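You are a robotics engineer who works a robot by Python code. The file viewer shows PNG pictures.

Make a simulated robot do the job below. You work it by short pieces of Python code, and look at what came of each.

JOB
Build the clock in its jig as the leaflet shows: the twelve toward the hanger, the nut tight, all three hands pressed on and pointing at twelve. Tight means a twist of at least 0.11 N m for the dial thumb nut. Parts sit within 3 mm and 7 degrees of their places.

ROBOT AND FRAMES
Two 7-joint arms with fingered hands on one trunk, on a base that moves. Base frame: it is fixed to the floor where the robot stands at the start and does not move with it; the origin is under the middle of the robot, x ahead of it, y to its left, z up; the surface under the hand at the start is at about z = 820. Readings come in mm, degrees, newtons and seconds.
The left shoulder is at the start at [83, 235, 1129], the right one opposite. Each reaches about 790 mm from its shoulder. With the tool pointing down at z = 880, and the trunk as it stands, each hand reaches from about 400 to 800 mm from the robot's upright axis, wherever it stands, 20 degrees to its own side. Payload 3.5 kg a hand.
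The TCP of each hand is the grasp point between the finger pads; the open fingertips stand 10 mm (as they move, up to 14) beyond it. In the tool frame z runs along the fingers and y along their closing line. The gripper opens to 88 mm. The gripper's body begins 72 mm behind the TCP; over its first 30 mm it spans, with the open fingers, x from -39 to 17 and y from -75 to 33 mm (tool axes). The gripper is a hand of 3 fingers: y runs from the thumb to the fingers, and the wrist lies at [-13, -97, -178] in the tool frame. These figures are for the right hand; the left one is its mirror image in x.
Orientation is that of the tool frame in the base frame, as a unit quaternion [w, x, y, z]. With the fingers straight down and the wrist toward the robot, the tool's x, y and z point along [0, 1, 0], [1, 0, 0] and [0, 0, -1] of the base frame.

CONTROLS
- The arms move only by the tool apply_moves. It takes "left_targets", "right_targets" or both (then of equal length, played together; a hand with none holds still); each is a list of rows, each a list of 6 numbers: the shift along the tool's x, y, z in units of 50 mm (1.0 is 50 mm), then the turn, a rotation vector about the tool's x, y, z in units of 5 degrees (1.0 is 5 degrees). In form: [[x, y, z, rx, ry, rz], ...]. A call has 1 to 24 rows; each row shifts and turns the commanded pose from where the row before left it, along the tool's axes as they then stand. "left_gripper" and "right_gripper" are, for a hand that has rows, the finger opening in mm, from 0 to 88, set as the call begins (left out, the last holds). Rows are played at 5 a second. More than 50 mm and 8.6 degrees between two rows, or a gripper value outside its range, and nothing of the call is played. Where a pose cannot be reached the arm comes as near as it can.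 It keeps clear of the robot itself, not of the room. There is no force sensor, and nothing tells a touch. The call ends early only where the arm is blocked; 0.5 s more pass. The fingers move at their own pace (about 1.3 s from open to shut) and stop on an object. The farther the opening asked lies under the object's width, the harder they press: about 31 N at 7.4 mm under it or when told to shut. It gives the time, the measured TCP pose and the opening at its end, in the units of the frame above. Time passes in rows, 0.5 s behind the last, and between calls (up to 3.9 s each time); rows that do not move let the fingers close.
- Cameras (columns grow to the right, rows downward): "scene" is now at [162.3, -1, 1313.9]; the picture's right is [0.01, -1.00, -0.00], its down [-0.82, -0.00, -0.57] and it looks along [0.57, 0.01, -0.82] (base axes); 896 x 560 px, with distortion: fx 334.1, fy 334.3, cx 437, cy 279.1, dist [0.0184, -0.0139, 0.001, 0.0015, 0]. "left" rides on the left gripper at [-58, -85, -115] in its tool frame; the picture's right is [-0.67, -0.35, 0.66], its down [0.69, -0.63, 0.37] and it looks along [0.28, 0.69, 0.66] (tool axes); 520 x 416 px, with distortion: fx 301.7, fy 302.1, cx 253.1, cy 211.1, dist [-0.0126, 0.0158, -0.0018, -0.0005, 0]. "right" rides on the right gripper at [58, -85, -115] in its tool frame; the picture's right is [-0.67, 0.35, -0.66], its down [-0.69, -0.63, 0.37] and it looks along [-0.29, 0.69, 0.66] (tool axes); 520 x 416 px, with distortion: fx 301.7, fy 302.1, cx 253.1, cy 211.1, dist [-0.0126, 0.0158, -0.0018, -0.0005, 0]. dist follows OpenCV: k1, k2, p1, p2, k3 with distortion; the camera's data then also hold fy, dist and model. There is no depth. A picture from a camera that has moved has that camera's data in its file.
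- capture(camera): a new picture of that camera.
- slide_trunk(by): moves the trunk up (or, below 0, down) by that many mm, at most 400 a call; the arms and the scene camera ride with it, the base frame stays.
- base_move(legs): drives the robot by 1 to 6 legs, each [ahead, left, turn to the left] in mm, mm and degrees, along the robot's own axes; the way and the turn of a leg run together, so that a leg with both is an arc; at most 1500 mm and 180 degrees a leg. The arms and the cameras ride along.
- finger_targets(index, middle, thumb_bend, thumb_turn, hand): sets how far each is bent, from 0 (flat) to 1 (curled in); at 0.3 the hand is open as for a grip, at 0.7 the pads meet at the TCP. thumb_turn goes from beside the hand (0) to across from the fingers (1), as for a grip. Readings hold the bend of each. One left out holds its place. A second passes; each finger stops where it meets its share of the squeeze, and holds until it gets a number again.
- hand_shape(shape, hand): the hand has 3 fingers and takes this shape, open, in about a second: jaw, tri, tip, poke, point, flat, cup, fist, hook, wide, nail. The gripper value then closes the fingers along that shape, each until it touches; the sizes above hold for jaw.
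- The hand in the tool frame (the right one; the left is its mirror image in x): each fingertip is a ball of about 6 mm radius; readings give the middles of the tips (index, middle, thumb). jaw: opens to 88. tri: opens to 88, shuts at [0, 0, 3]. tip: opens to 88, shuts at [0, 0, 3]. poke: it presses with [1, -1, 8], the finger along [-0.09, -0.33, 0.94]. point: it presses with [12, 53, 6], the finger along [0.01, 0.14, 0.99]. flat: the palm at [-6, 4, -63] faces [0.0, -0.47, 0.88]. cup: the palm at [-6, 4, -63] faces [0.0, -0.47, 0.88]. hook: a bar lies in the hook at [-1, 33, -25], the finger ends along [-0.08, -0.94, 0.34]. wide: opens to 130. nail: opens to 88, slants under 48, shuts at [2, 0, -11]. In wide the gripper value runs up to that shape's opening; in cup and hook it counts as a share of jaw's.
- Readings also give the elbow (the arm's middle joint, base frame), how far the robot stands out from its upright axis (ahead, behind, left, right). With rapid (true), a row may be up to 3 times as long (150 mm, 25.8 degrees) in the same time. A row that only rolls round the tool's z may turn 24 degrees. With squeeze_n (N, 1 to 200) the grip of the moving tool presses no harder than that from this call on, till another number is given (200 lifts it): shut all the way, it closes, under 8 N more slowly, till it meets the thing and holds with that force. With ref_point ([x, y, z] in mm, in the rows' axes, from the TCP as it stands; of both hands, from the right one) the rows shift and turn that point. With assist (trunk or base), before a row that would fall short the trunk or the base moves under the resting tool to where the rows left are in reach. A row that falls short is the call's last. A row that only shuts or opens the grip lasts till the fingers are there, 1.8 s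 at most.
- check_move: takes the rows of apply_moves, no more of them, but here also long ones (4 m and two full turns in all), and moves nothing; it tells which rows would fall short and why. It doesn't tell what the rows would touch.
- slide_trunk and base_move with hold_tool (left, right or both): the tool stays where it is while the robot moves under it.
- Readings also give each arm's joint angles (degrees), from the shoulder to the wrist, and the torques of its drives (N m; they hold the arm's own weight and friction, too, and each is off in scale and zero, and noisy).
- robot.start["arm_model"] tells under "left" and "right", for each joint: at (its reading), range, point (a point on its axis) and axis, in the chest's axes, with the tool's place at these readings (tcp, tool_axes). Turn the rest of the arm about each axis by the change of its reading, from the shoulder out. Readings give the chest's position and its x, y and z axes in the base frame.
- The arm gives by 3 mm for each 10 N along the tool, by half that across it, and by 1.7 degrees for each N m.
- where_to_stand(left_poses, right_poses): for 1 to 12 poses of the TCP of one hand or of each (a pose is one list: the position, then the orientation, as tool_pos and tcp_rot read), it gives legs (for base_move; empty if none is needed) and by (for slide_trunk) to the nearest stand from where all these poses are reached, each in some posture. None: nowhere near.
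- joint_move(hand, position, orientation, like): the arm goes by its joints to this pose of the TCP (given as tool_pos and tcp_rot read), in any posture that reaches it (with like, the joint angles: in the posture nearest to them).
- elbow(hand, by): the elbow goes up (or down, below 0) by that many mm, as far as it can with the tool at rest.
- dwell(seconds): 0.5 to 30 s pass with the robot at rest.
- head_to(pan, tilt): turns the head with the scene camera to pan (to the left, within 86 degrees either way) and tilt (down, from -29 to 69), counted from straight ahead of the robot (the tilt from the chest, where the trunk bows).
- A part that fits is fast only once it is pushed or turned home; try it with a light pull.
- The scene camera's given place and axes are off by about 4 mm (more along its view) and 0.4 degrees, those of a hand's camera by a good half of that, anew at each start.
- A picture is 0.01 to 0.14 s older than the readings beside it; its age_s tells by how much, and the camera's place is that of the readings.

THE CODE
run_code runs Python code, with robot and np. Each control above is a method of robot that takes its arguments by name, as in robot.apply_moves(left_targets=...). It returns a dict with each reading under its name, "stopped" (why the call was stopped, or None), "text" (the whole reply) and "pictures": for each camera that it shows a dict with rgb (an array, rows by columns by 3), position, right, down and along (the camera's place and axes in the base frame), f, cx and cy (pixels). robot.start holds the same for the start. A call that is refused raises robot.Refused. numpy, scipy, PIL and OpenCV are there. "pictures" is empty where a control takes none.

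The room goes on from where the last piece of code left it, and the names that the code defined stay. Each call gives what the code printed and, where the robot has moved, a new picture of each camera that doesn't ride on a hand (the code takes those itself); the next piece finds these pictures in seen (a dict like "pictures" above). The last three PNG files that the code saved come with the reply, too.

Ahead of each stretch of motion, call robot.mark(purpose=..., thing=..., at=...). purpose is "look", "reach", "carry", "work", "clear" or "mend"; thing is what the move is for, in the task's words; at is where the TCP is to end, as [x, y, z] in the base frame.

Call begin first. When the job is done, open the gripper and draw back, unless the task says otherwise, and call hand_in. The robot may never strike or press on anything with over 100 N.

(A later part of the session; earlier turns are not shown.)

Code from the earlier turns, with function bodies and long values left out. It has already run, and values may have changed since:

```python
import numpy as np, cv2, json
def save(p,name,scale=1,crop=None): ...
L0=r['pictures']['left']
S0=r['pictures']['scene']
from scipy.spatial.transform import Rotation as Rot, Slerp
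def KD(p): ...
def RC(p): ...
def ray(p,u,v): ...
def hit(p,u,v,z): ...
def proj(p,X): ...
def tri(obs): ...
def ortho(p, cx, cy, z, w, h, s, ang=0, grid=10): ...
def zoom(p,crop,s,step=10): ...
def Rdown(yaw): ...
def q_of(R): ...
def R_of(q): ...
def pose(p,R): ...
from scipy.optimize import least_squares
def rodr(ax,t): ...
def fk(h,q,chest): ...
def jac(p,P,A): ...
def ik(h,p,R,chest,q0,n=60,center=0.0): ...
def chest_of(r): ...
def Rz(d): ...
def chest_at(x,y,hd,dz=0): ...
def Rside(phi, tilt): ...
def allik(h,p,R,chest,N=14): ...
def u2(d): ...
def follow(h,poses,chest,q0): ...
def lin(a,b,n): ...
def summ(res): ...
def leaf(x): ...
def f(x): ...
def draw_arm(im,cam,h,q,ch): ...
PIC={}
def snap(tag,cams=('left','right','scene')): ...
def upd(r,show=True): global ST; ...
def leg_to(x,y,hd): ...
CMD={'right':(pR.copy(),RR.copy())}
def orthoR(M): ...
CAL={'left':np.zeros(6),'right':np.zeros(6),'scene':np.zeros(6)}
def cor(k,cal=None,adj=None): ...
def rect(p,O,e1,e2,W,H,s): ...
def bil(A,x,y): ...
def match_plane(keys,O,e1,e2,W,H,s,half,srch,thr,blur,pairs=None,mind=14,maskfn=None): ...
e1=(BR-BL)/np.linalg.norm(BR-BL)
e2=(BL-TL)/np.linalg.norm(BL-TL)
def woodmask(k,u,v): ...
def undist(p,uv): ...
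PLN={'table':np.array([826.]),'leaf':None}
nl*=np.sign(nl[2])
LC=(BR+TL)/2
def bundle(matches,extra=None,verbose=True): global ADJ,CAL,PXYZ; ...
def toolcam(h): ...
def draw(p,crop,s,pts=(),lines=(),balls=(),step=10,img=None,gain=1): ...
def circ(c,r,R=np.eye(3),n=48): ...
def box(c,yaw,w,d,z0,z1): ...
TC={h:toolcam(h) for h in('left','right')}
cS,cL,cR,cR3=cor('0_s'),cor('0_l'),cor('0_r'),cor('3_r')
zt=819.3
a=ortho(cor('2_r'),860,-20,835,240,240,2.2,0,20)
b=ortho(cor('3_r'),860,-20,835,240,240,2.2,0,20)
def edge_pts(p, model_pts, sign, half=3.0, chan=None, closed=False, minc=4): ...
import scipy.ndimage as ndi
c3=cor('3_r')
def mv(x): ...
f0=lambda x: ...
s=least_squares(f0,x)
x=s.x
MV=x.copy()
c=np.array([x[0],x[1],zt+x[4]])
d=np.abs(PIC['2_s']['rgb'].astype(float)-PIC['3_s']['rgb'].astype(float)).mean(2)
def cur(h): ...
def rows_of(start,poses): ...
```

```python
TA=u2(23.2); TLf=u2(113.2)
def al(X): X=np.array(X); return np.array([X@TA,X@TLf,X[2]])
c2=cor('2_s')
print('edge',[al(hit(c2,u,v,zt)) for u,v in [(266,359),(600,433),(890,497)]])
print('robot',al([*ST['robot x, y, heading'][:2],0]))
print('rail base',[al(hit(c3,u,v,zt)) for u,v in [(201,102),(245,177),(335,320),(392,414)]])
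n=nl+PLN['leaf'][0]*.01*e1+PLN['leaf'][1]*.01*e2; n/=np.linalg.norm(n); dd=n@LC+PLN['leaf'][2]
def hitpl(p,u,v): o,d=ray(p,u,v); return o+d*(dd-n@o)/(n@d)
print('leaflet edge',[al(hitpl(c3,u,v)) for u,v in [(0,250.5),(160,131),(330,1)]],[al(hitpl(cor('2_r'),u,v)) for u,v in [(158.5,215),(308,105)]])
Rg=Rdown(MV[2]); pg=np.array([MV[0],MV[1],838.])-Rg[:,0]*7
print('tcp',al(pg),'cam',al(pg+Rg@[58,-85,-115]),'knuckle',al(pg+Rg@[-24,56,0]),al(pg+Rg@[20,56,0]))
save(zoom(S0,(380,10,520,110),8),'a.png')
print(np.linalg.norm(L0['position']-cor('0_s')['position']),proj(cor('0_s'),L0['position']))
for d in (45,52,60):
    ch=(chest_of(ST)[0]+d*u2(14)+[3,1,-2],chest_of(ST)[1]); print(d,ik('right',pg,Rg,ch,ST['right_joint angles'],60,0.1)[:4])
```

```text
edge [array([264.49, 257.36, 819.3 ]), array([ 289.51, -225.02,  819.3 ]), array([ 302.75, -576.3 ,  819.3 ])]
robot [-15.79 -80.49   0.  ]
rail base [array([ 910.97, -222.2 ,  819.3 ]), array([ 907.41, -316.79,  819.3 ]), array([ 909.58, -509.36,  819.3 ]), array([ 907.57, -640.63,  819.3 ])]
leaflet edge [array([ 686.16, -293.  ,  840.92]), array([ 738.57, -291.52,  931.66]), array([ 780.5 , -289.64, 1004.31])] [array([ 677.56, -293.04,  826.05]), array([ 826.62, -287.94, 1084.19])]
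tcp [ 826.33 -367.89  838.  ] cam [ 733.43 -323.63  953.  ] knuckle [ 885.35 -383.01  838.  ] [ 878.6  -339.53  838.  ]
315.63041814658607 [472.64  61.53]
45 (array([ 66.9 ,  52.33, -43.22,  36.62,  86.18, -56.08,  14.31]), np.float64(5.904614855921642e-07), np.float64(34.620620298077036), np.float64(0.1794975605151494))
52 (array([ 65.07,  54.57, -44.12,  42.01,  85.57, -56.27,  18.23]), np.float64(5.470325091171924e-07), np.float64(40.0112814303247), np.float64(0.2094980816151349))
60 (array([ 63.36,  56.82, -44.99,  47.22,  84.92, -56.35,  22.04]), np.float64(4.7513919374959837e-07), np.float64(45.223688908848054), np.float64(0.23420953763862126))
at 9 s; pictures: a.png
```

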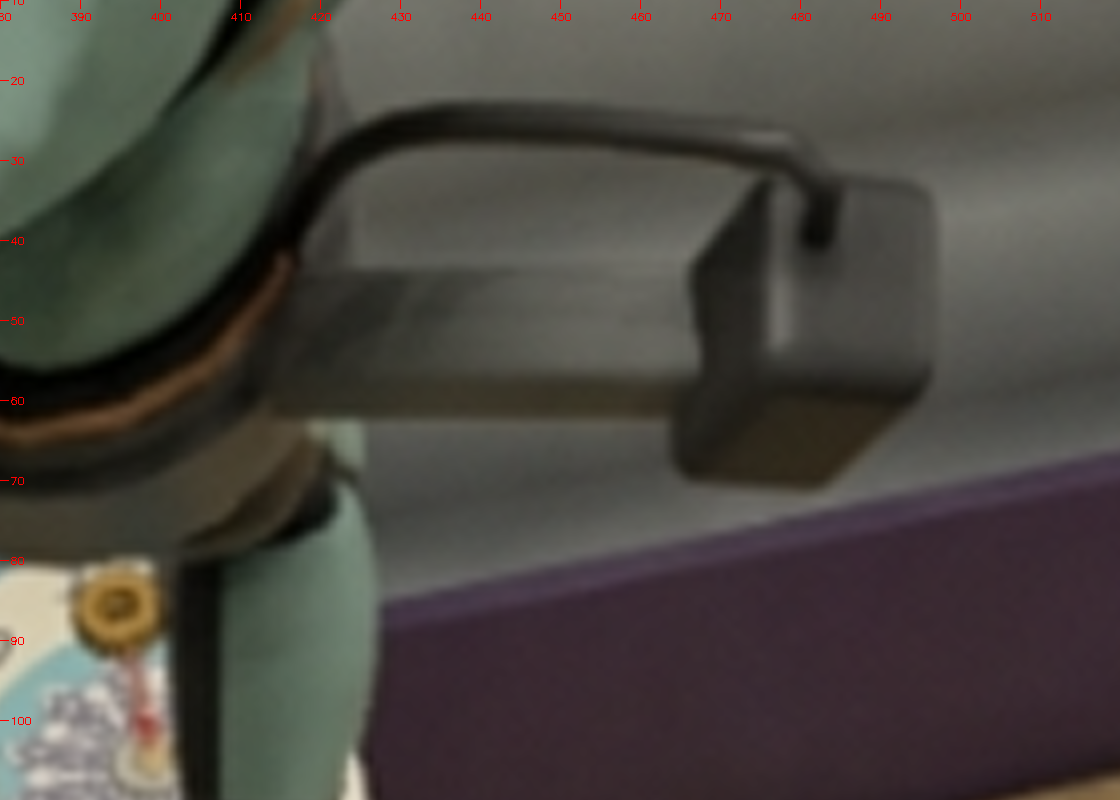

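```python
robot.mark(purpose='reach',thing='movement',at=[902,-9,838])
r=upd(robot.base_move(legs=[[45.7,-20.2,0]])); print(r['robot x, y, heading'])
s=snap('4'); c4=cor('4_r'); x=MV; c=np.array([x[0],x[1],zt+x[4]])
save(s['right'],'r.png',1.5)
uv=proj(c4,c).astype(int); save(draw(c4,(uv[0]-60,uv[1]-60,uv[0]+60,uv[1]+60),8,lines=box(x[:2],x[2],x[3],x[3],zt,zt+x[4]),pts=[c+[0,0,z] for z in range(0,45,5)],step=5,gain=1.5),'a.png')
```

```text
t 10.2 stopped None
  left [363.1, 370.9, 950.2] [-0.566, 0.782, -0.21, 0.151] w 87.5 q [96.5, 56.2, -85.7, 126.5, 93.6, -111.2, -27.6]
  right [879.9, -28.3, 914.3] [-0.001, 0.412, 0.911, -0.001] w 87.7 q [65.1, 67.2, -43.7, 58.9, 97.3, -65.7, 17.4]
[69.7, -72.6, 37.7]
at 10 s; pictures: scene, r.png, a.png
```

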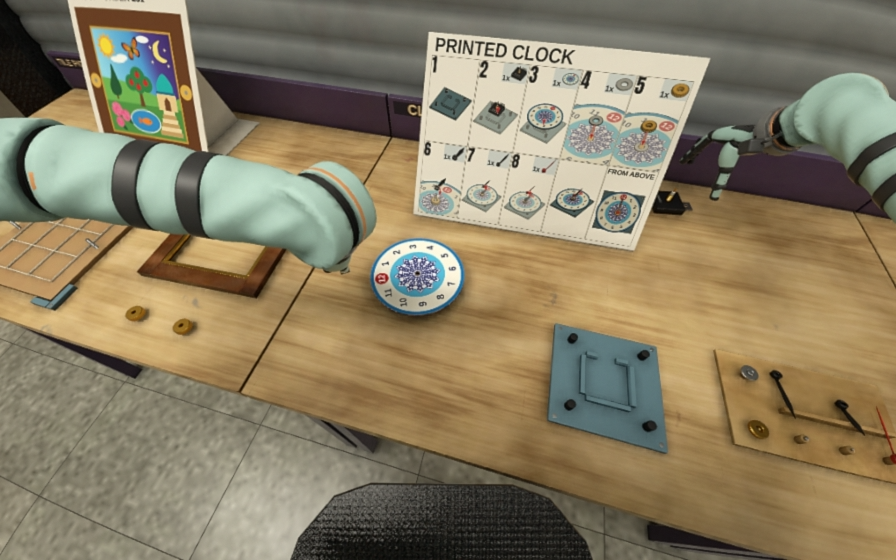

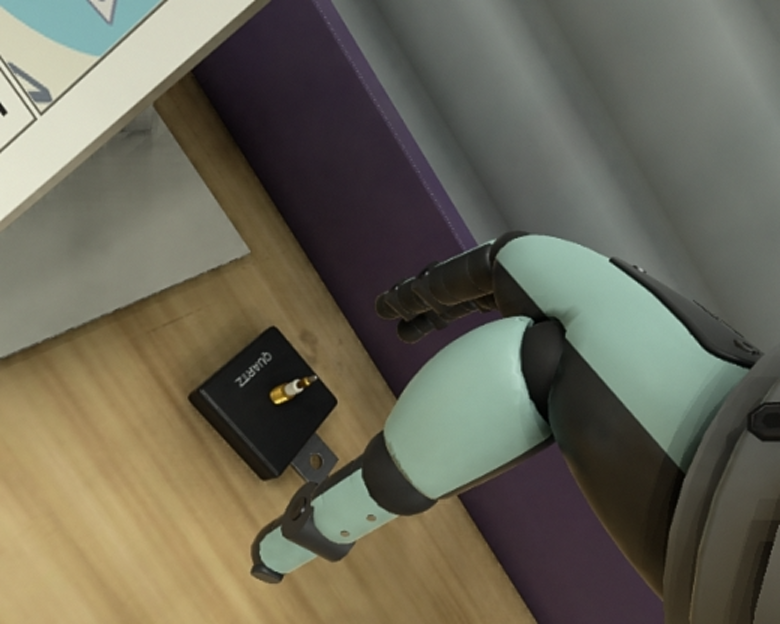

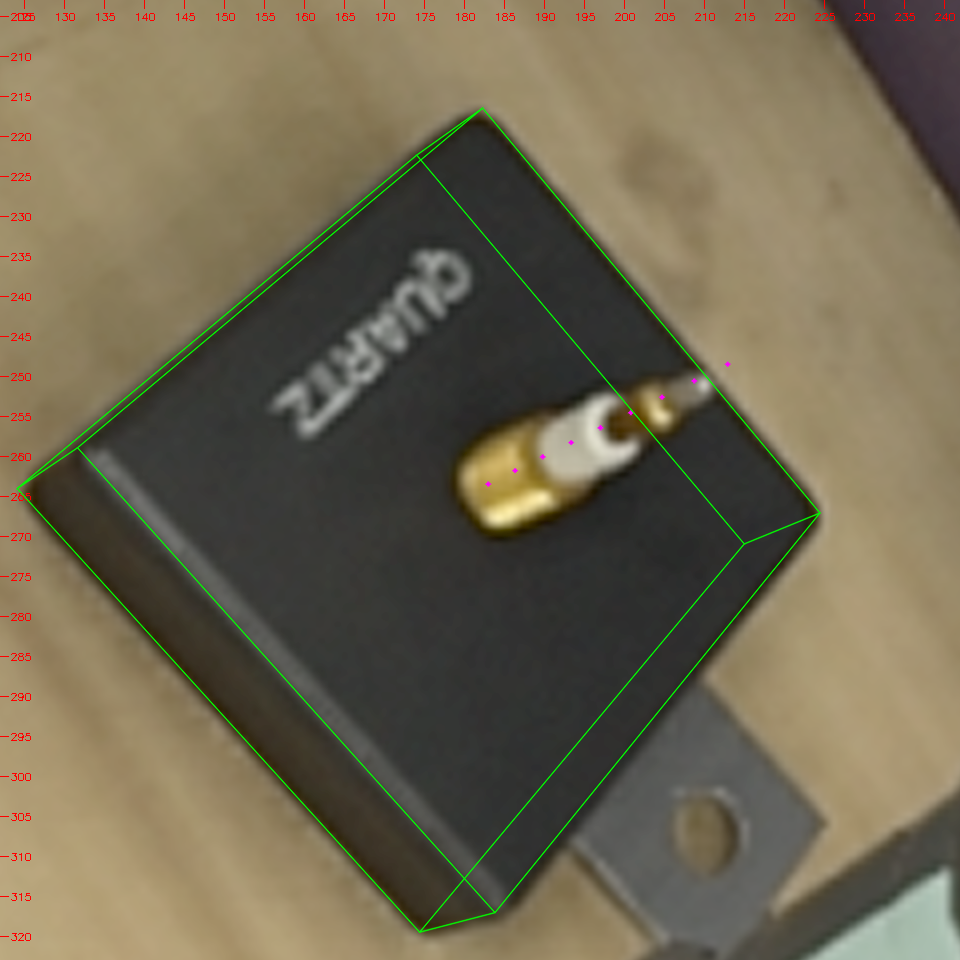

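```python
def smooth_path(start,wps,v=30,w=6.5,rnd=0.3,nmin=2,n=None,slow_end=1.0):
    P=[np.array(start[0],float)]+[np.array(a[0],float) for a in wps]; Rs=[start[1]]+[a[1] for a in wps]
    L=[max(np.linalg.norm(P[i+1]-P[i])/v,np.degrees(Rot.from_matrix(Rs[i].T@Rs[i+1]).magnitude())/w,1e-3) for i in range(len(wps))]
    S=np.r_[0,np.cumsum(L)]; T=S[-1]; M=400; s=np.linspace(0,T,M)
    X=np.array([np.interp(s,S,np.array(P)[:,k]) for k in range(3)]).T
    Q=Slerp(S,Rot.from_matrix(np.array(Rs)))(s).as_quat()
    for i in range(1,M): 
        if Q[i]@Q[i-1]<0: Q[i]*=-1
    if len(wps)>1 and rnd:
        k=max(1,int(rnd*min(L)/T*M)); Y=np.c_[X,Q]; Y=np.r_[2*Y[0]-Y[k:0:-1],Y,2*Y[-1]-Y[-2:-k-2:-1]]
        Y=np.array([np.convolve(Y[:,j],np.ones(2*k+1)/(2*k+1),'valid') for j in range(7)]).T; X,Q=Y[:,:3],Y[:,3:]
    N=n or max(nmin,int(np.ceil(T*1.15+1.5)))
    t=(np.arange(N)+.5); vel=np.minimum(1,np.minimum(t/1.6,(N-t)/(2.0*slow_end))); f=np.cumsum(vel)/vel.sum()*T
    out=[]
    for a in f:
        out.append((np.array([np.interp(a,s,X[:,k]) for k in range(3)]),Rot.from_quat([np.interp(a,s,Q[:,k]) for k in range(4)]).as_matrix()))
    out[-1]=(P[-1],Rs[-1]); return out
def play(h,poses,grip=None,show=True,**kw):
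    r=None
    for i in range(0,len(poses),24):
        ch=poses[i:i+24]; a={h+'_targets':rows_of(CMD[h],ch)}
        if grip is not None and i==0: a[h+'_gripper']=grip
        r=robot.apply_moves(**a,**kw); upd(r,False); CMD[h]=(np.array(ch[-1][0],float),ch[-1][1])
        if r['stopped']: print('STOPPED',r['stopped']); print(r['text']); CMD[h]=cur(h); break
    if show: rep(h)
    return r
def rep(h):
    p,R=cur(h); print('t',ST['t'],h,'tcp',p,'err',p-CMD[h][0],'rot err',np.degrees(Rot.from_matrix(R@CMD[h][1].T).as_rotvec()),'w',ST[h+'_gripper_width'],'\n   tips',ST[h+'_fingertips'],'bend',ST[h+'_bend'],'\n   q',ST[h+'_joint angles'],'tq',ST[h+'_joint torques'],'elbow',ST[h+'_elbow'])
def go(h,wps,grip=None,v=30,w=6.5,n=None,hold=0,rnd=0.3,slow_end=1.0,**kw):
    ps=smooth_path(CMD[h],wps,v,w,rnd=rnd,n=n,slow_end=slow_end); return play(h,ps+[ps[-1]]*hold,grip,**kw)
def chk(h,wps,**kw):
    ps=smooth_path(CMD[h],wps,**kw); st=max(1,int(np.ceil(len(ps)/24))); ps2=ps[::-1][::st][::-1]
    print(len(ps),'rows;',robot.check_move(**{h+'_targets':rows_of(CMD[h],ps2)})['text'])
CMD['right']=(cur('right')[0],Rdown(41.3-0.1))
Rg=Rdown(32.0); pg=np.array([900.7,-6.7,838.])-Rg[:,0]*3
wps=[(pg+[0,0,48],Rg),(pg,Rg)]
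chk('right',wps,v=18)
```

```text
8 rows; every row is in reach
right fingertips at the last pose, as now bent (base frame): [[939.0, 21.0, 837.0], [947.0, 10.0, 836.0], [858.0, -36.0, 838.0]]
at 10 s; pictures: scene
```

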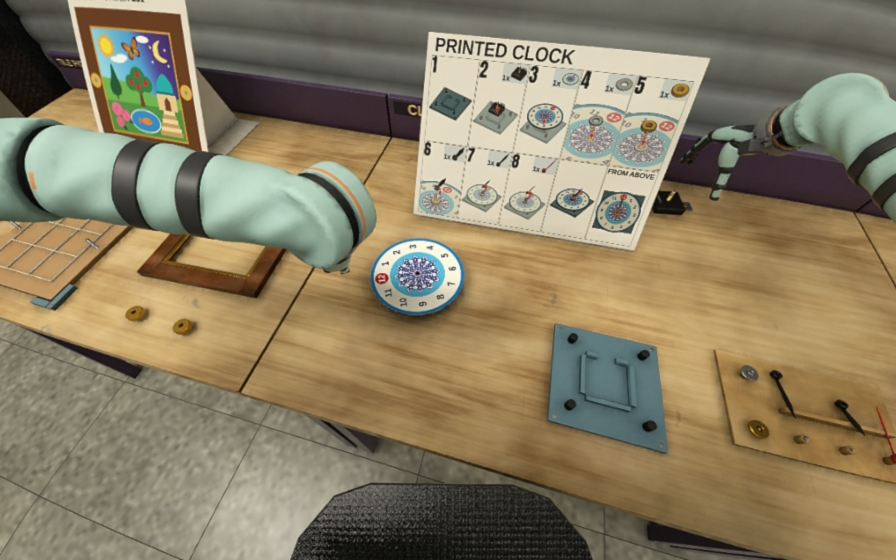

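```python
go('right',wps,grip=72,v=16)
s=snap('5'); c5=cor('5_r'); x=MV; c=np.array([x[0],x[1],zt+x[4]]); p,R=cur('right')
save(draw(c5,(150,130,390,380),4,lines=box(x[:2],x[2],x[3],x[3],zt,zt+x[4]),balls=[(p+R@t,6) for t in ST['right_fingertips']],gain=1.5),'a.png')
```

```text
t 12.2 right tcp [899.5  -9.4 838.5] err [-2.79 -0.16  0.5 ] rot err [-0.09  0.31  0.  ] w 70.9 
   tips [[4.6, 42.0, 3.4], [-8.6, 41.9, 2.7], [-0.4, -41.9, 1.7]] bend [0.38, 0.37, 0.38, 0.98] 
   q [66.1, 55.3, -46.8, 42.9, 86.8, -56.1, 19.6] tq [14.81, 9.31, 3.8, 1.2, 0.0, 0.31, 0.05] elbow [572.4, -215.6, 1052.1]
at 12 s; pictures: scene, a.png
```

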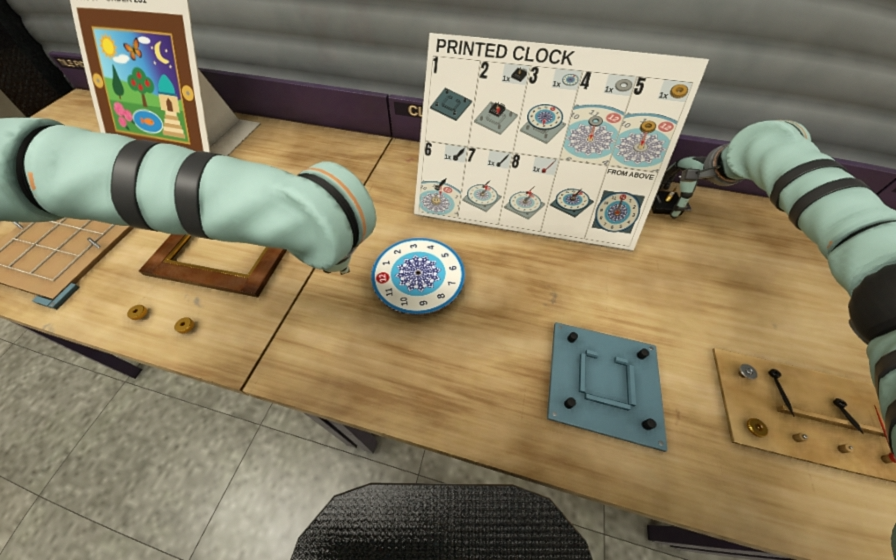

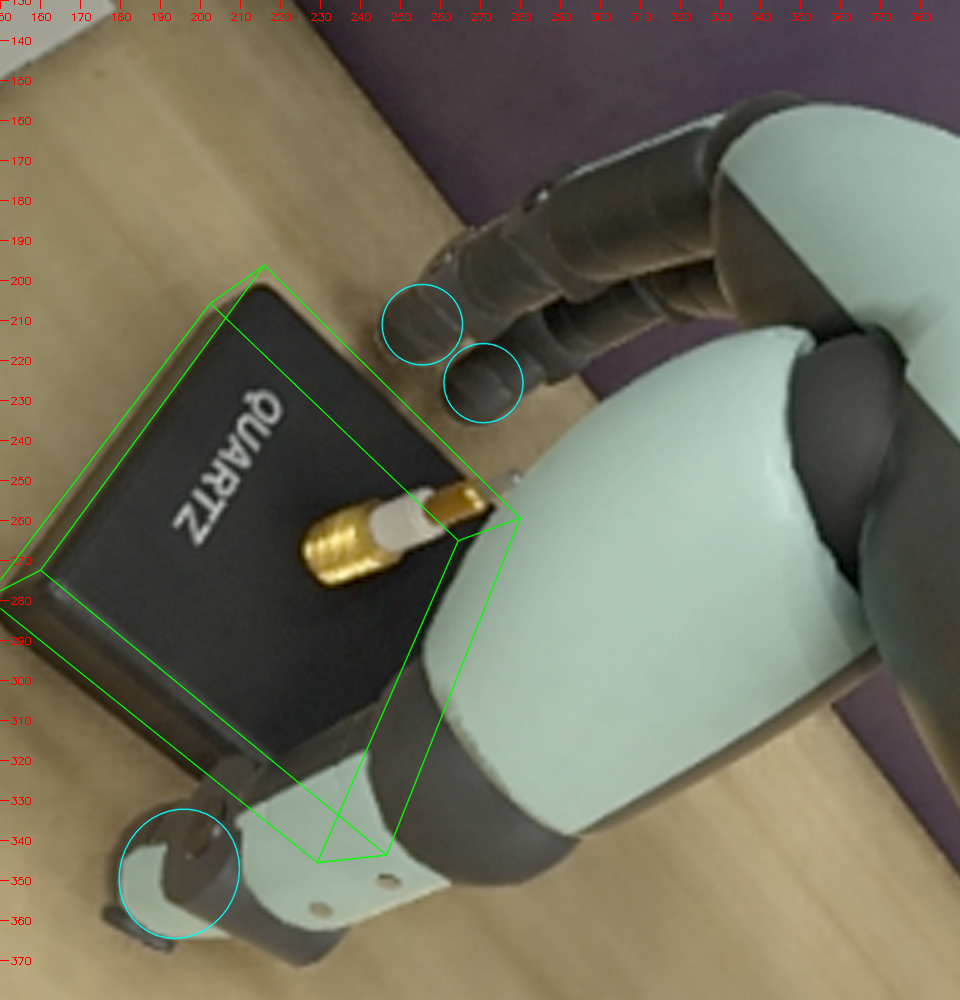

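```python
def relcam(k):
    p=PIC[k];h=p['cam']; R=R_of(p['state'][h+'_tcp_rot']); return R.T@(p['position']-np.array(p['state'][h+'_tool_pos']))
for k in PIC:
    if PIC[k]['cam']=='right': print(k,relcam(k))
def tcam(k,p=None,R=None):
    # camera of picture k placed by a given tool pose (default: tool frame)
    h=PIC[k]['cam']; t=TC[h]; o=dict(t); o['rgb']=PIC[k]['rgb']
    if p is not None:
        o['position']=p+R@t['position']
        for a in('right','down','along'): o[a]=R@t[a]
    return o
def boxedges(x,which):
    R=Rz(x[3]); w=x[4]/2; h=x[5]; P=lambda a,b,z:np.array([x[0],x[1],x[2]+z])+R@[a*w,b*w,0]
    return [np.array(lin(P(*a),P(*b),25)) for a,b in which(h)]
def fit_edges(cams_edges,x0,free,it=3,half=4):
    x=np.array(x0,float)
    for _ in range(it):
        obs=[]
        for cam,fn,sg in cams_edges:
            for j,E in enumerate(fn(x)):
                obs.append((cam,fn,j,edge_pts(cam,E,sg[j] if isinstance(sg,(list,tuple)) else sg,half)))
        def f(y):
            xx=x.copy(); xx[free]=y; out=[]; cache={}
            for cam,fn,j,e in obs:
                if not e: continue
                if id(fn) not in cache: cache[id(fn)]=fn(xx)
                uv=proj(cam,cache[id(fn)][j]); out+= [(uv[i]-P)@n for i,P,n in e]
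            return np.array(out)
        s=least_squares(f,x[free],loss='soft_l1',f_scale=0.3); x[free]=s.x; half=max(2,half*.6)
    return x,np.sqrt(np.mean(s.fun**2)),len(s.fun)
w34=lambda h:[((-1,.85,0),(-1,-.85,0)),((1,.85,h),(1,.2,h)),((1,-.3,h),(1,-.85,h)),((-.85,1,h*.5),(.85,1,h*.5)),((.85,-1,h),(.5,-1,h)),((-.55,-1,h),(-.85,-1,h))]
x,e,n=fit_edges([(cor('3_r'),lambda x:boxedges(x,w34),0),(cor('4_r'),lambda x:boxedges(x,w34),0)],[900.7,-6.7,zt,32,54.3,14],[0,1,3,4,5]); print(x,e,n)
w5=lambda h:[((-1,.85,0),(-1,.1,0)),((1,.85,h),(1,-.3,h)),((-.85,1,h*.5),(.85,1,h*.5))]
c5c=tcam('5_r',*CMD['right'])
x5,e,n=fit_edges([(c5c,lambda x:boxedges(x,w5),0)],x,[0,1,3]); print(x5,e,n)
save(draw(c5c,(140,180,300,350),6,lines=box(x5[:2],x5[3],x5[4],x5[4],zt,zt+x5[5]),balls=[(CMD['right'][0]+CMD['right'][1]@t,6) for t in ST['right_fingertips']],gain=1.5),'a.png')
```

```text
0_r [  58.86  -86.06 -114.4 ]
1_r [  58.7   -86.12 -114.46]
2_r [  57.01  -85.76 -115.32]
3_r [  59.03  -85.75 -114.79]
3b_r [  59.03  -85.75 -114.79]
4_r [  60.23  -84.87 -116.72]
5_r [  58.22  -84.63 -113.95]
[901.85  -6.6  819.3   32.35  57.04  11.15] 0.4270264702989939 300
[903.36  -8.04 819.3   32.32  57.04  11.15] 0.20192634452169236 75
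at 12 s; pictures: a.png
```

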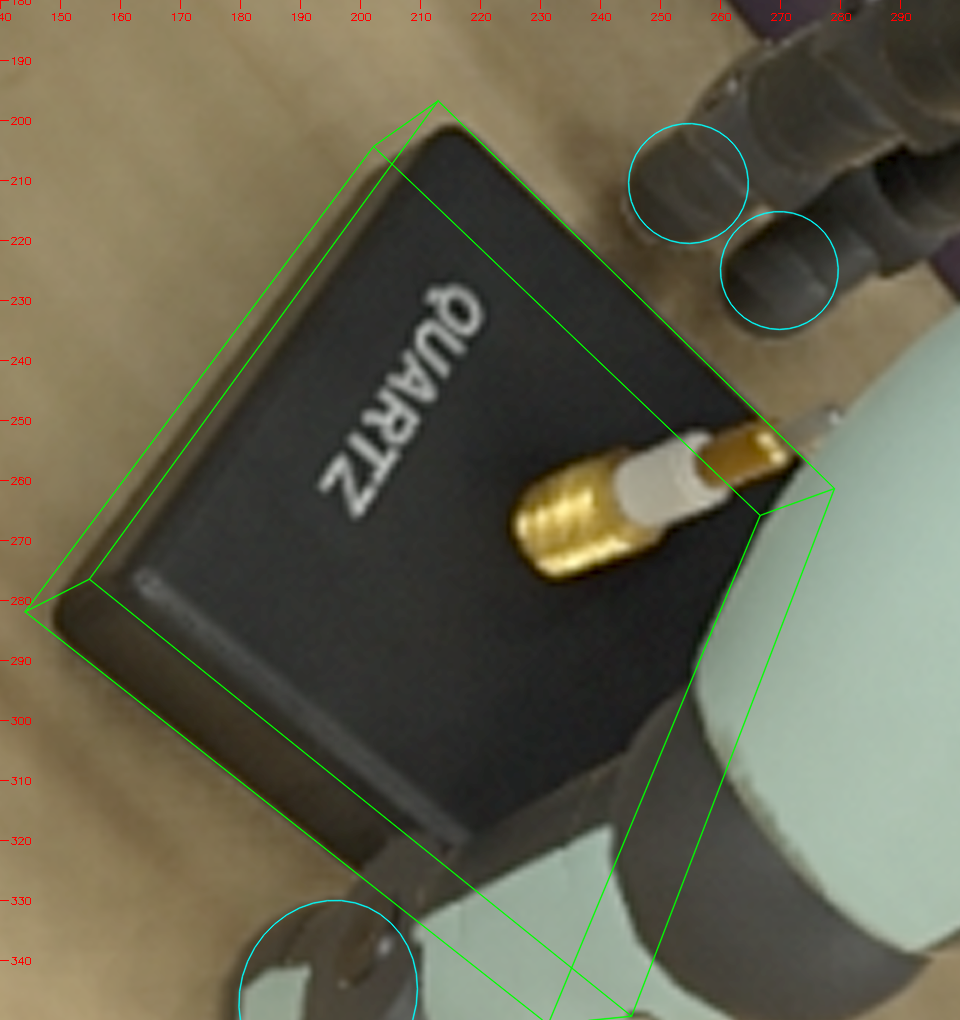

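```python
pg2=pg+[0,0,-4.8]
go('right',[(pg2,Rg)],n=2,show=False)
play('right',[CMD['right']],grip=0,squeeze_n=16)
s=snap('6',('right',)); c6=tcam('6_r',*CMD['right']); x=MV
save(draw(c6,(140,170,320,370),5,lines=box(x[:2],x[2],x[3],x[3],zt,zt+x[4]),balls=[(CMD['right'][0]+CMD['right'][1]@t,6) for t in ST['right_fingertips']],gain=1.5),'a.png')
```

```text
t 14.4 right tcp [900.5  -8.8 832.2] err [-1.79  0.44 -1.  ] rot err [-0.09  0.31  0.  ] w 50.0 
   tips [[5.4, 32.5, 3.4], [-8.8, 31.7, 3.4], [-0.4, -31.0, 2.5]] bend [0.47, 0.46, 0.48, 1.0] 
   q [65.9, 54.7, -46.7, 41.9, 86.7, -55.5, 18.9] tq [14.72, 8.83, 4.11, 1.31, 0.01, 0.32, 0.04] elbow [571.0, -212.1, 1052.4]
at 14 s; pictures: scene, a.png
```

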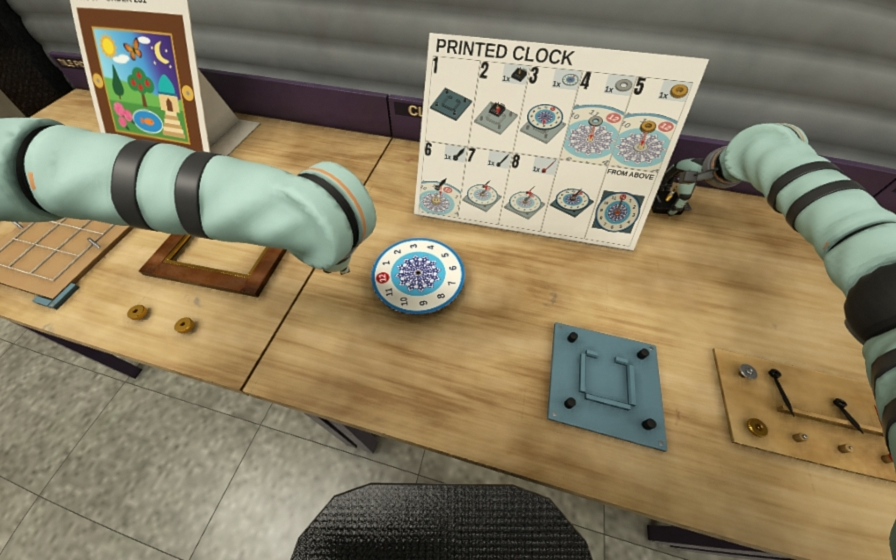

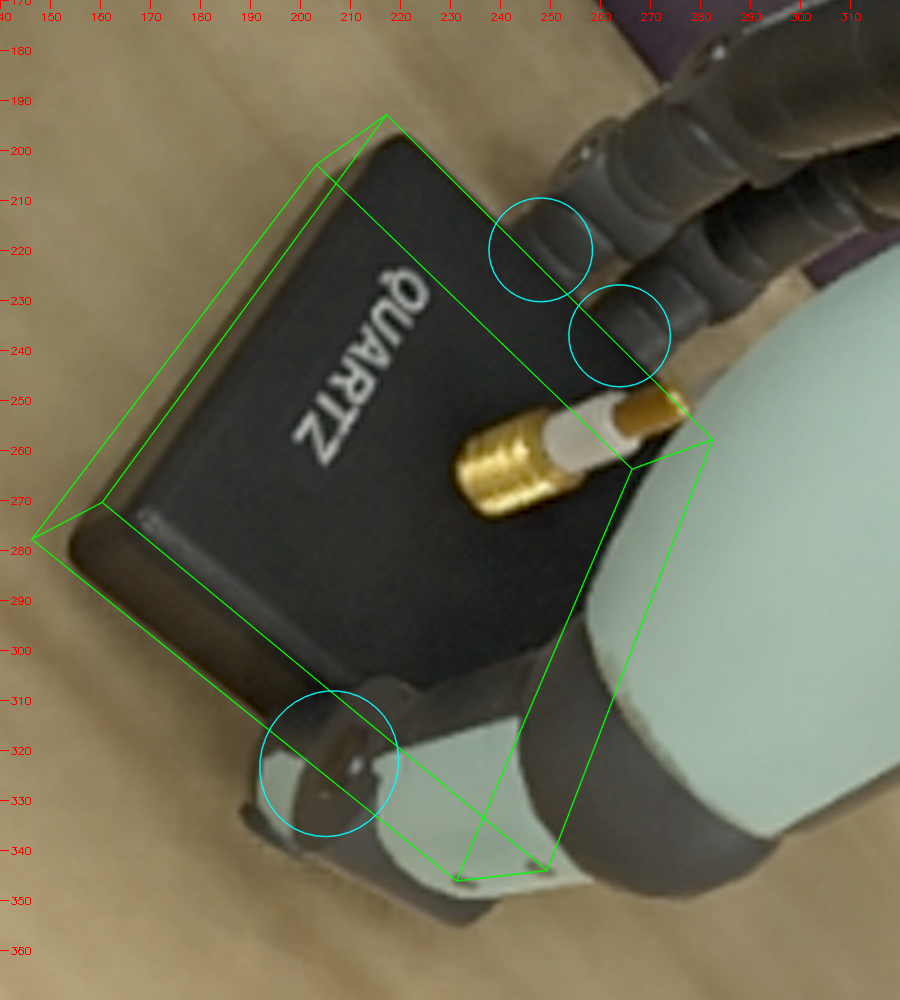

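```python
robot.mark(purpose='carry',thing='movement',at=[475,-60,837])
go('right',[(pg2+[0,0,22],Rg),(pg2+[-20,-25,78],Rg)],v=20)
s=snap('7',('right',))
save(np.hstack([zoom(PIC['6_r'],(140,170,320,370),3,0),zoom(PIC['7_r'],(140,170,320,370),3,0)]),'a.png')
```

```text
t 16.3 right tcp [879.7 -34.4 911.5] err [-2.59 -0.16  0.3 ] rot err [-0.09  0.31  0.  ] w 47.8 
   tips [[4.9, 31.1, 2.0], [-8.8, 31.7, 3.4], [0.1, -32.4, 3.0]] bend [0.47, 0.47, 0.51, 1.0] 
   q [64.4, 67.8, -44.5, 61.8, 90.1, -66.0, 31.5] tq [13.18, 9.52, 5.43, 0.87, 0.06, 0.24, 0.06] elbow [572.5, -270.8, 1085.3]
at 16 s; pictures: scene, a.png
```

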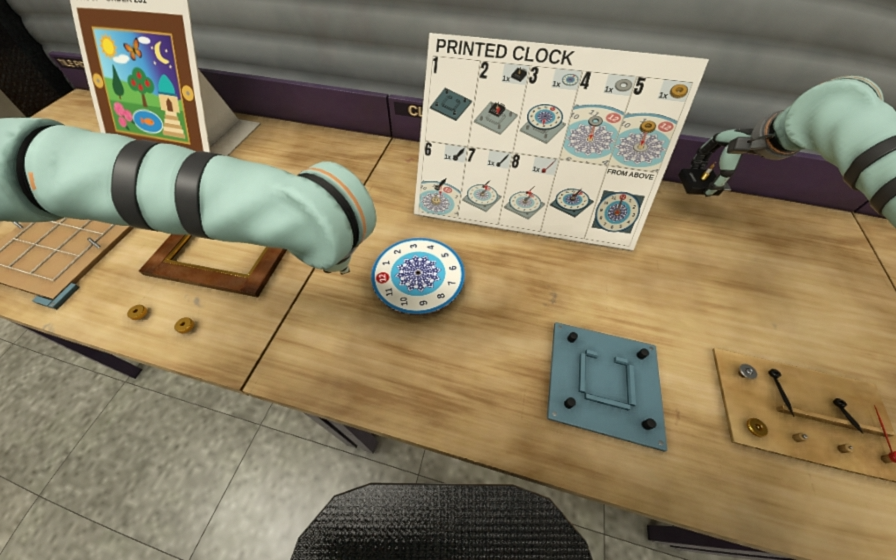

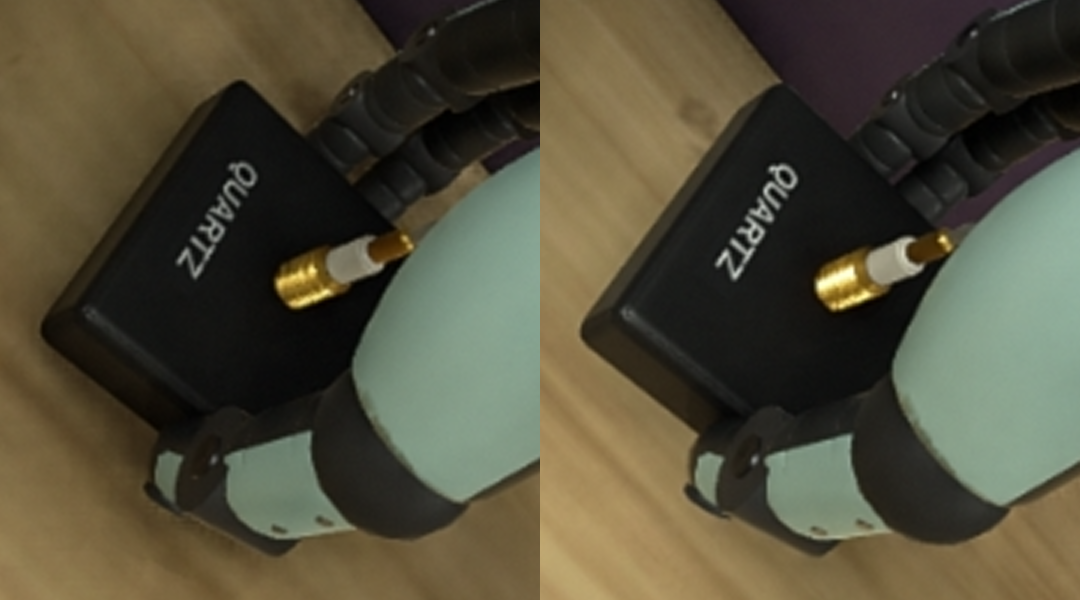

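```python
before=dict(ST); lg=leg_to(-60,-25,15); print(lg)
r=upd(robot.base_move(legs=[lg])); print(r['robot x, y, heading'],r['chest position'],r['chest axes'])
s=snap('8'); save(s['left'],'l.png',2); save(s['right'],'r.png',2)
```

```text
[-95.4062207095561, 100.83677336084416, -22.700000000000003]
t 18.4 stopped None
  left [380.0, 274.2, 950.6] [-0.526, 0.726, -0.359, 0.26] w 87.5 q [96.5, 56.1, -85.7, 126.3, 93.5, -111.1, -27.8]
  right [702.9, -298.0, 911.1] [-0.002, 0.647, 0.762, -0.002] w 47.5 q [64.4, 67.7, -44.5, 61.7, 90.1, -66.0, 31.4]
[-54.8, -21.9, 15.2] [-33.2, -15.3, 1120.9] [[0.95, 0.2584, -0.1756], [-0.2623, 0.965, 0.0009], [0.1697, 0.0452, 0.9845]]
at 18 s; pictures: scene, l.png, r.png
```

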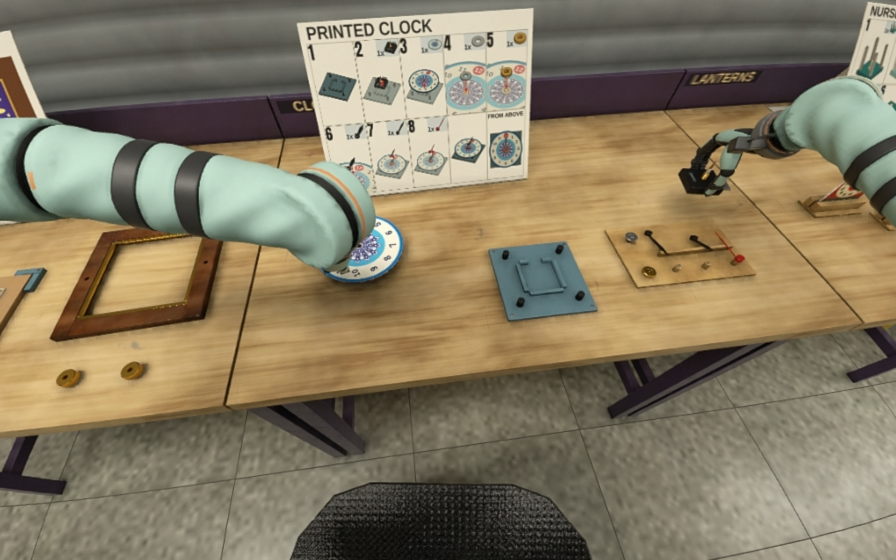

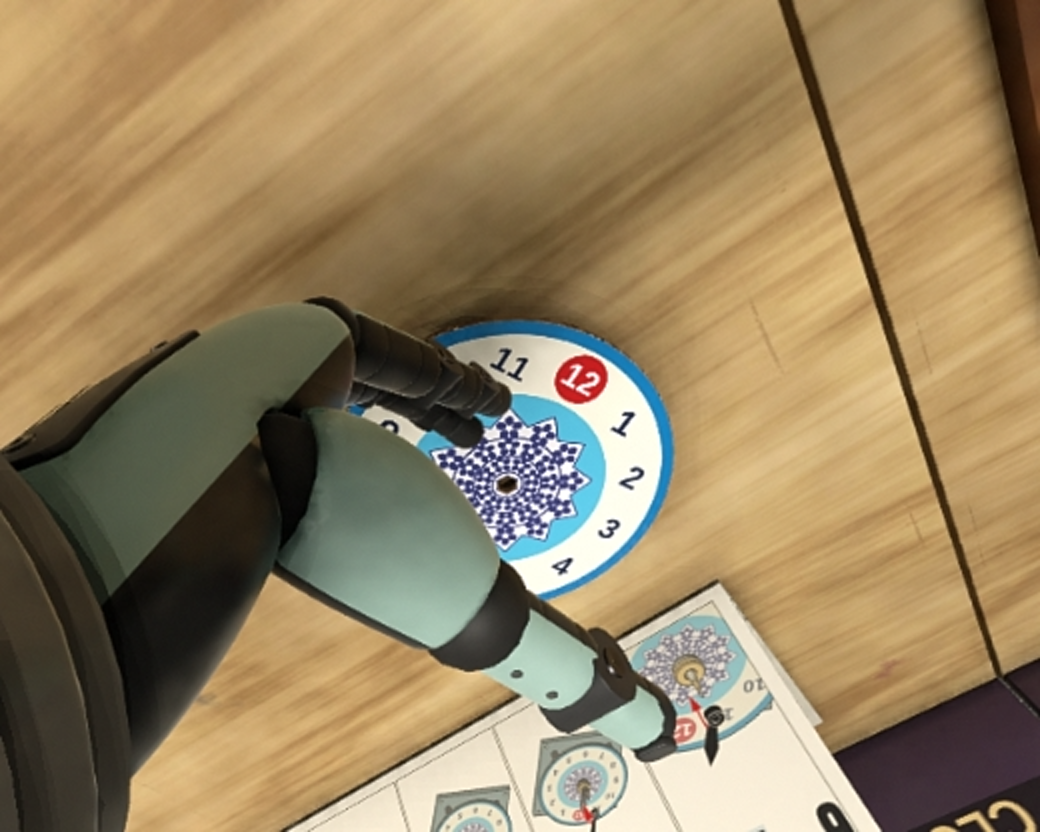

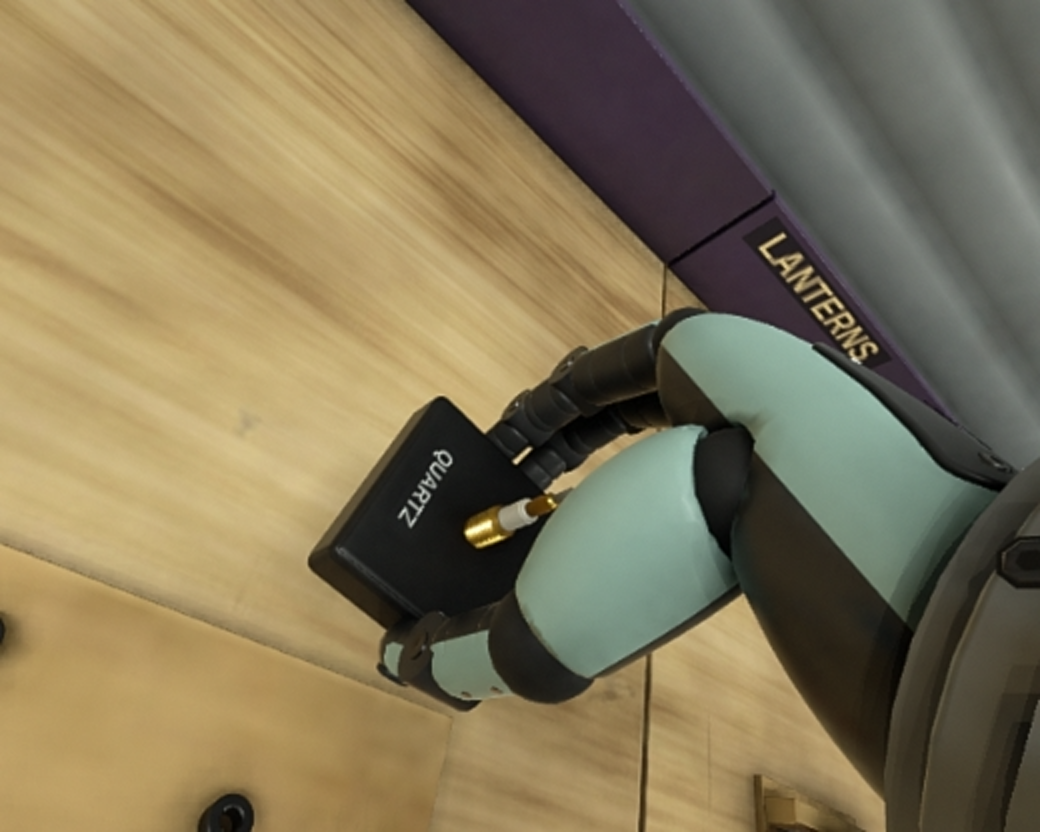

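```python
def sq(c,yaw,w,z,m=.85):
    R=Rz(yaw); P=lambda a,b:np.array([c[0],c[1],z])+R@[a*w/2,b*w/2,0]
    return [np.array(lin(P(*a),P(*b),30)) for a,b in [((1,m),(1,-m)),((m,-1),(-m,-1)),((-1,-m),(-1,m)),((-m,1),(m,1))]]
blue=lambda g:g[...,2]-g[...,0]
ks=['0_s','2_s','4_s','8_s','0_l','2_r']
x=np.array([475,-60,23.2,150,823.])
for it in range(3):
    obs=[(cor(k),j,edge_pts(cor(k),E,0,4,chan=blue)) for k in ks for j,E in enumerate(sq(x[:2],x[2],x[3],x[4]))]
    def f(y):
        E=sq(y[:2],y[2],y[3],y[4]); out=[]
        for cam,j,e in obs:
            uv=proj(cam,E[j]); out+=[(uv[i]-P)@n for i,P,n in e]
        return np.array(out)
    s=least_squares(f,x,loss='soft_l1',f_scale=.3); x=s.x
print(x,np.sqrt(np.mean(s.fun**2)))
JG=x.copy()
ims=[ortho(cor(k),x[0],x[1],823,170,170,3.3,x[2],10) for k in ('0_s','4_s','8_s','0_l')]
save(np.vstack([np.hstack(ims[:2]),np.hstack(ims[2:])]),'a.png')
print(tri([(cor('1_l'),337.5,48),(cor('8_l'),253.3,241.8),(cor('0_s'),273.6,300.3),(cor('2_s'),430.3,251.3)]))
```

```text
[472.85 -56.51  23.12 150.77 825.21] 0.27467018948748784
(array([443.58, 267.37, 841.58]), [0.3, 0.18, 0.59, 0.8])
at 18 s; pictures: a.png
```

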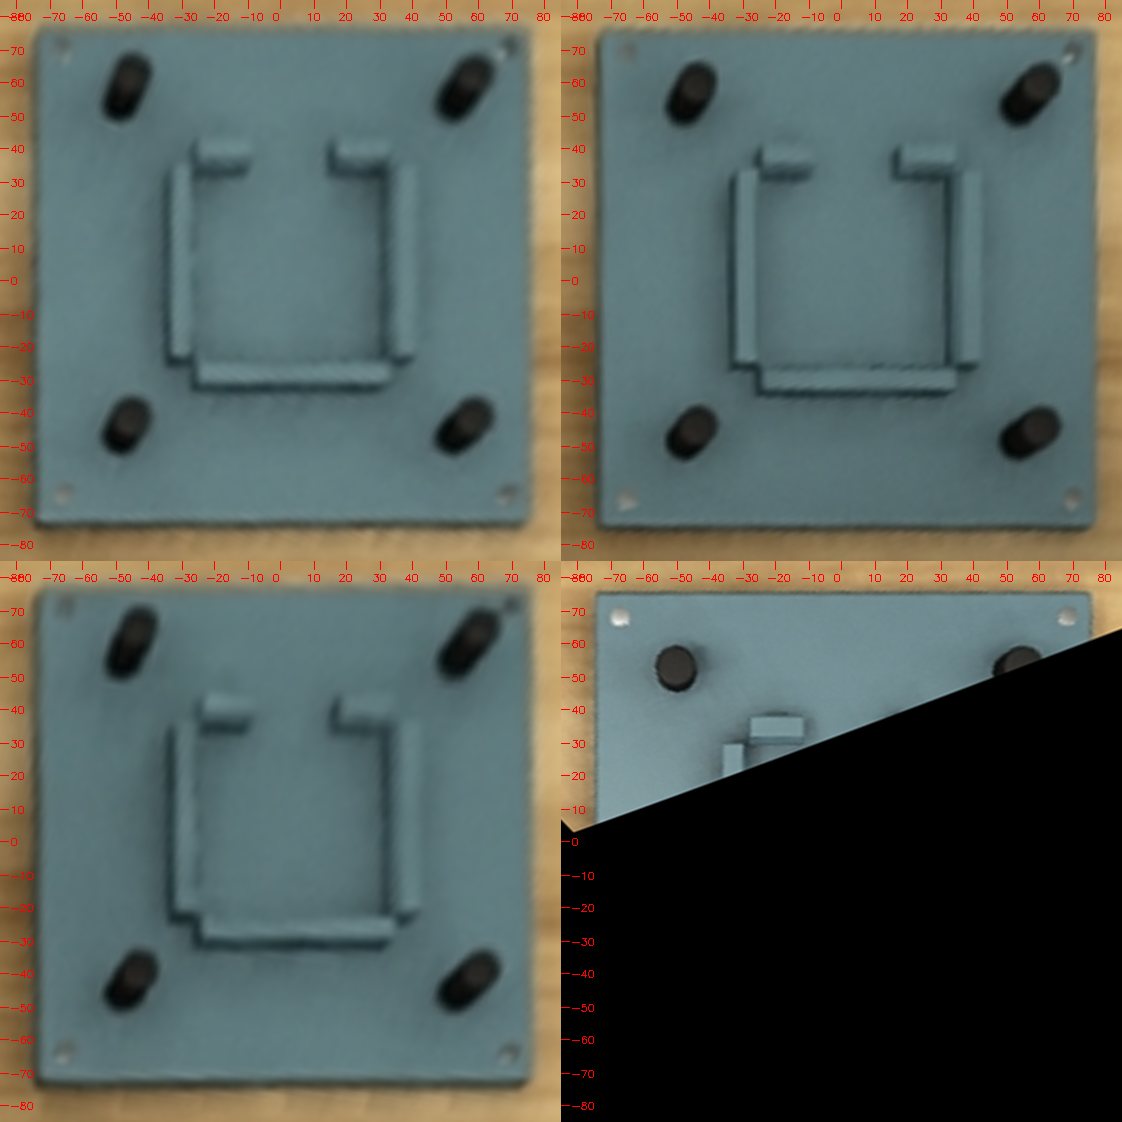

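```python
def best_pose(k):
    # mean of the TCP reading and the pose that the camera's reading implies
    p=PIC[k];h=p['cam']; ps=[];Rs=[]
    for kk,q in PIC.items():
        if q['cam']==h:
            R=R_of(q['state'][h+'_tcp_rot']); ps.append(R.T@(q['position']-np.array(q['state'][h+'_tool_pos']))); Rs.append(R.T@orthoR(RC(q)))
    pm=np.mean(ps,0); Rm=orthoR(np.mean(Rs,0))
    R1=R_of(p['state'][h+'_tcp_rot']); R2=orthoR(RC(p))@Rm.T; R=orthoR(R1+R2)
    return (np.array(p['state'][h+'_tool_pos'])+p['position']-R@pm)/2,R
p8,R8=best_pose('8_r'); print(p8,np.degrees(np.arctan2(R8[1,1],R8[0,1])),R8[:,2].round(4).tolist())
CMD['right']=(p8,R8)
Rj=Rdown(113.1); JC=np.array([JG[0],JG[1],0])
ph=JC-Rj[:,0]*2.5+[0,0,872]
wps=[(JC+[45,-55,905],Rdown(92)),(ph,Rj)]
chk('right',wps,v=32,w=7)
go('right',wps,v=32,w=7)
s=snap('9',('right','scene')); save(s['right'],'r.png',2)
```

```text
[ 703.2  -298.67  911.53] 9.37447414564047 [-0.0057, 0.0004, -1.0]
19 rows; every row is in reach
right fingertips at the last pose, as now bent (base frame): [[457.0, -30.0, 869.0], [470.0, -24.0, 869.0], [487.0, -86.0, 870.0]]
t 23.3 right tcp [474.1 -56.7 871.8] err [-1.05 -1.17 -0.2 ] rot err [ 0.34  0.07 -0.26] w 47.5 
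   tips [[4.9, 31.1, 2.0], [-8.8, 31.7, 3.4], [0.1, -32.4, 3.0]] bend [0.47, 0.47, 0.51, 1.0] 
   q [58.5, 54.7, -41.6, 91.0, 129.5, -91.9, -31.7] tq [12.7, 7.05, 6.01, 1.62, 0.35, 0.26, 0.04] elbow [337.4, -361.7, 1022.7]
at 23 s; pictures: scene, r.png
```

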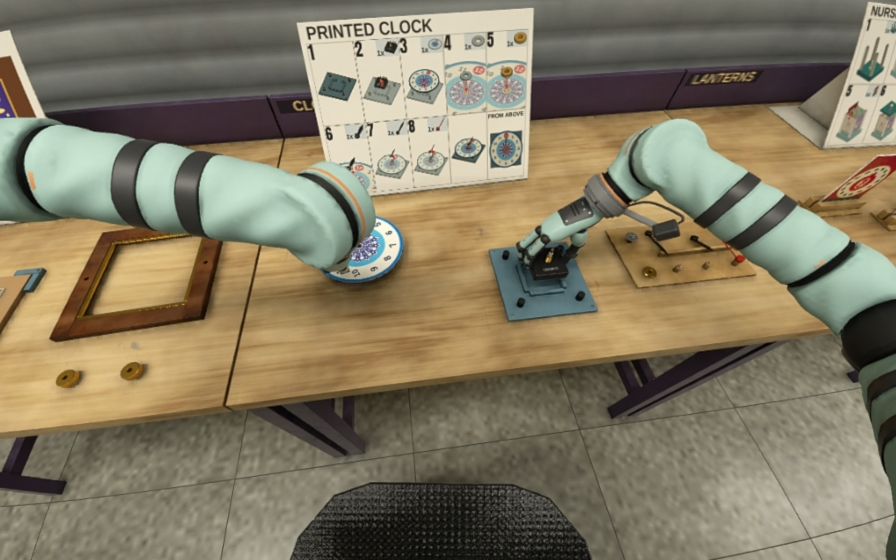

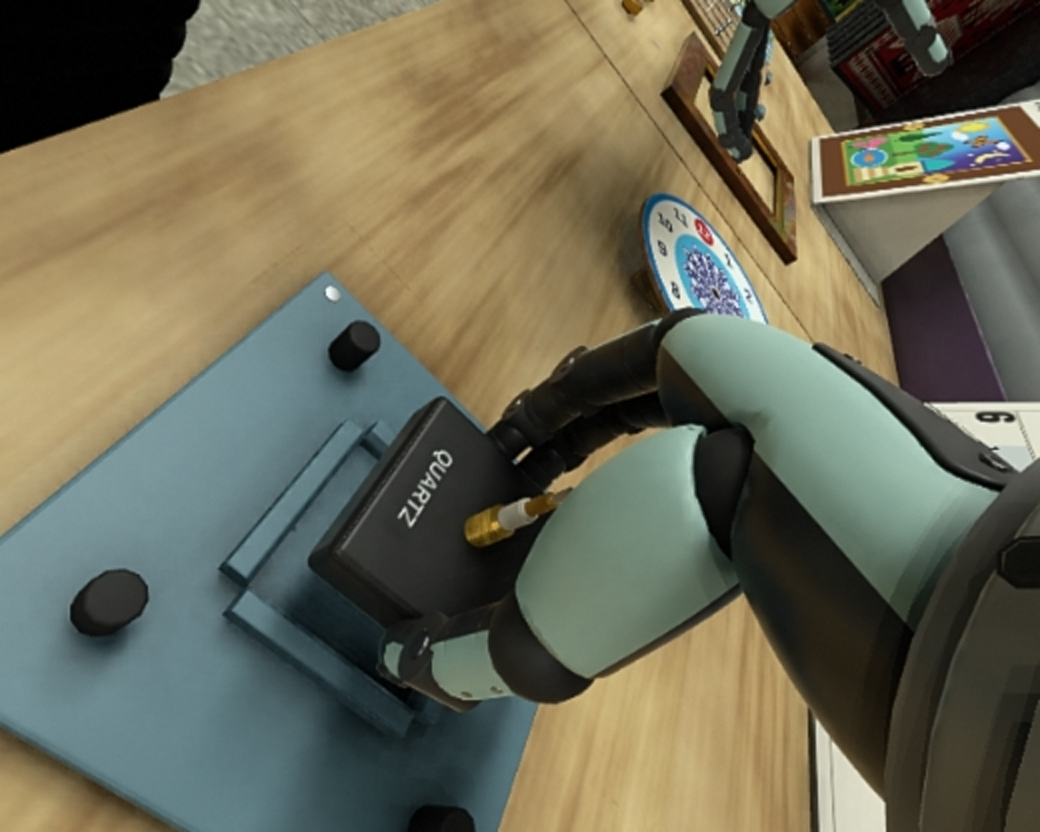

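```python
save(draw(cor('9_r'),(95,180,245,380),5.5,gain=1.4),'a.png'); save(draw(cor('9_r'),(140,185,300,330),7,gain=1.8),'b.png'); save(draw(cor('9_r'),(300,85,400,175),10,gain=1.4),'c.png')
```

```text
at 23 s; pictures: a.png, b.png, c.png
```

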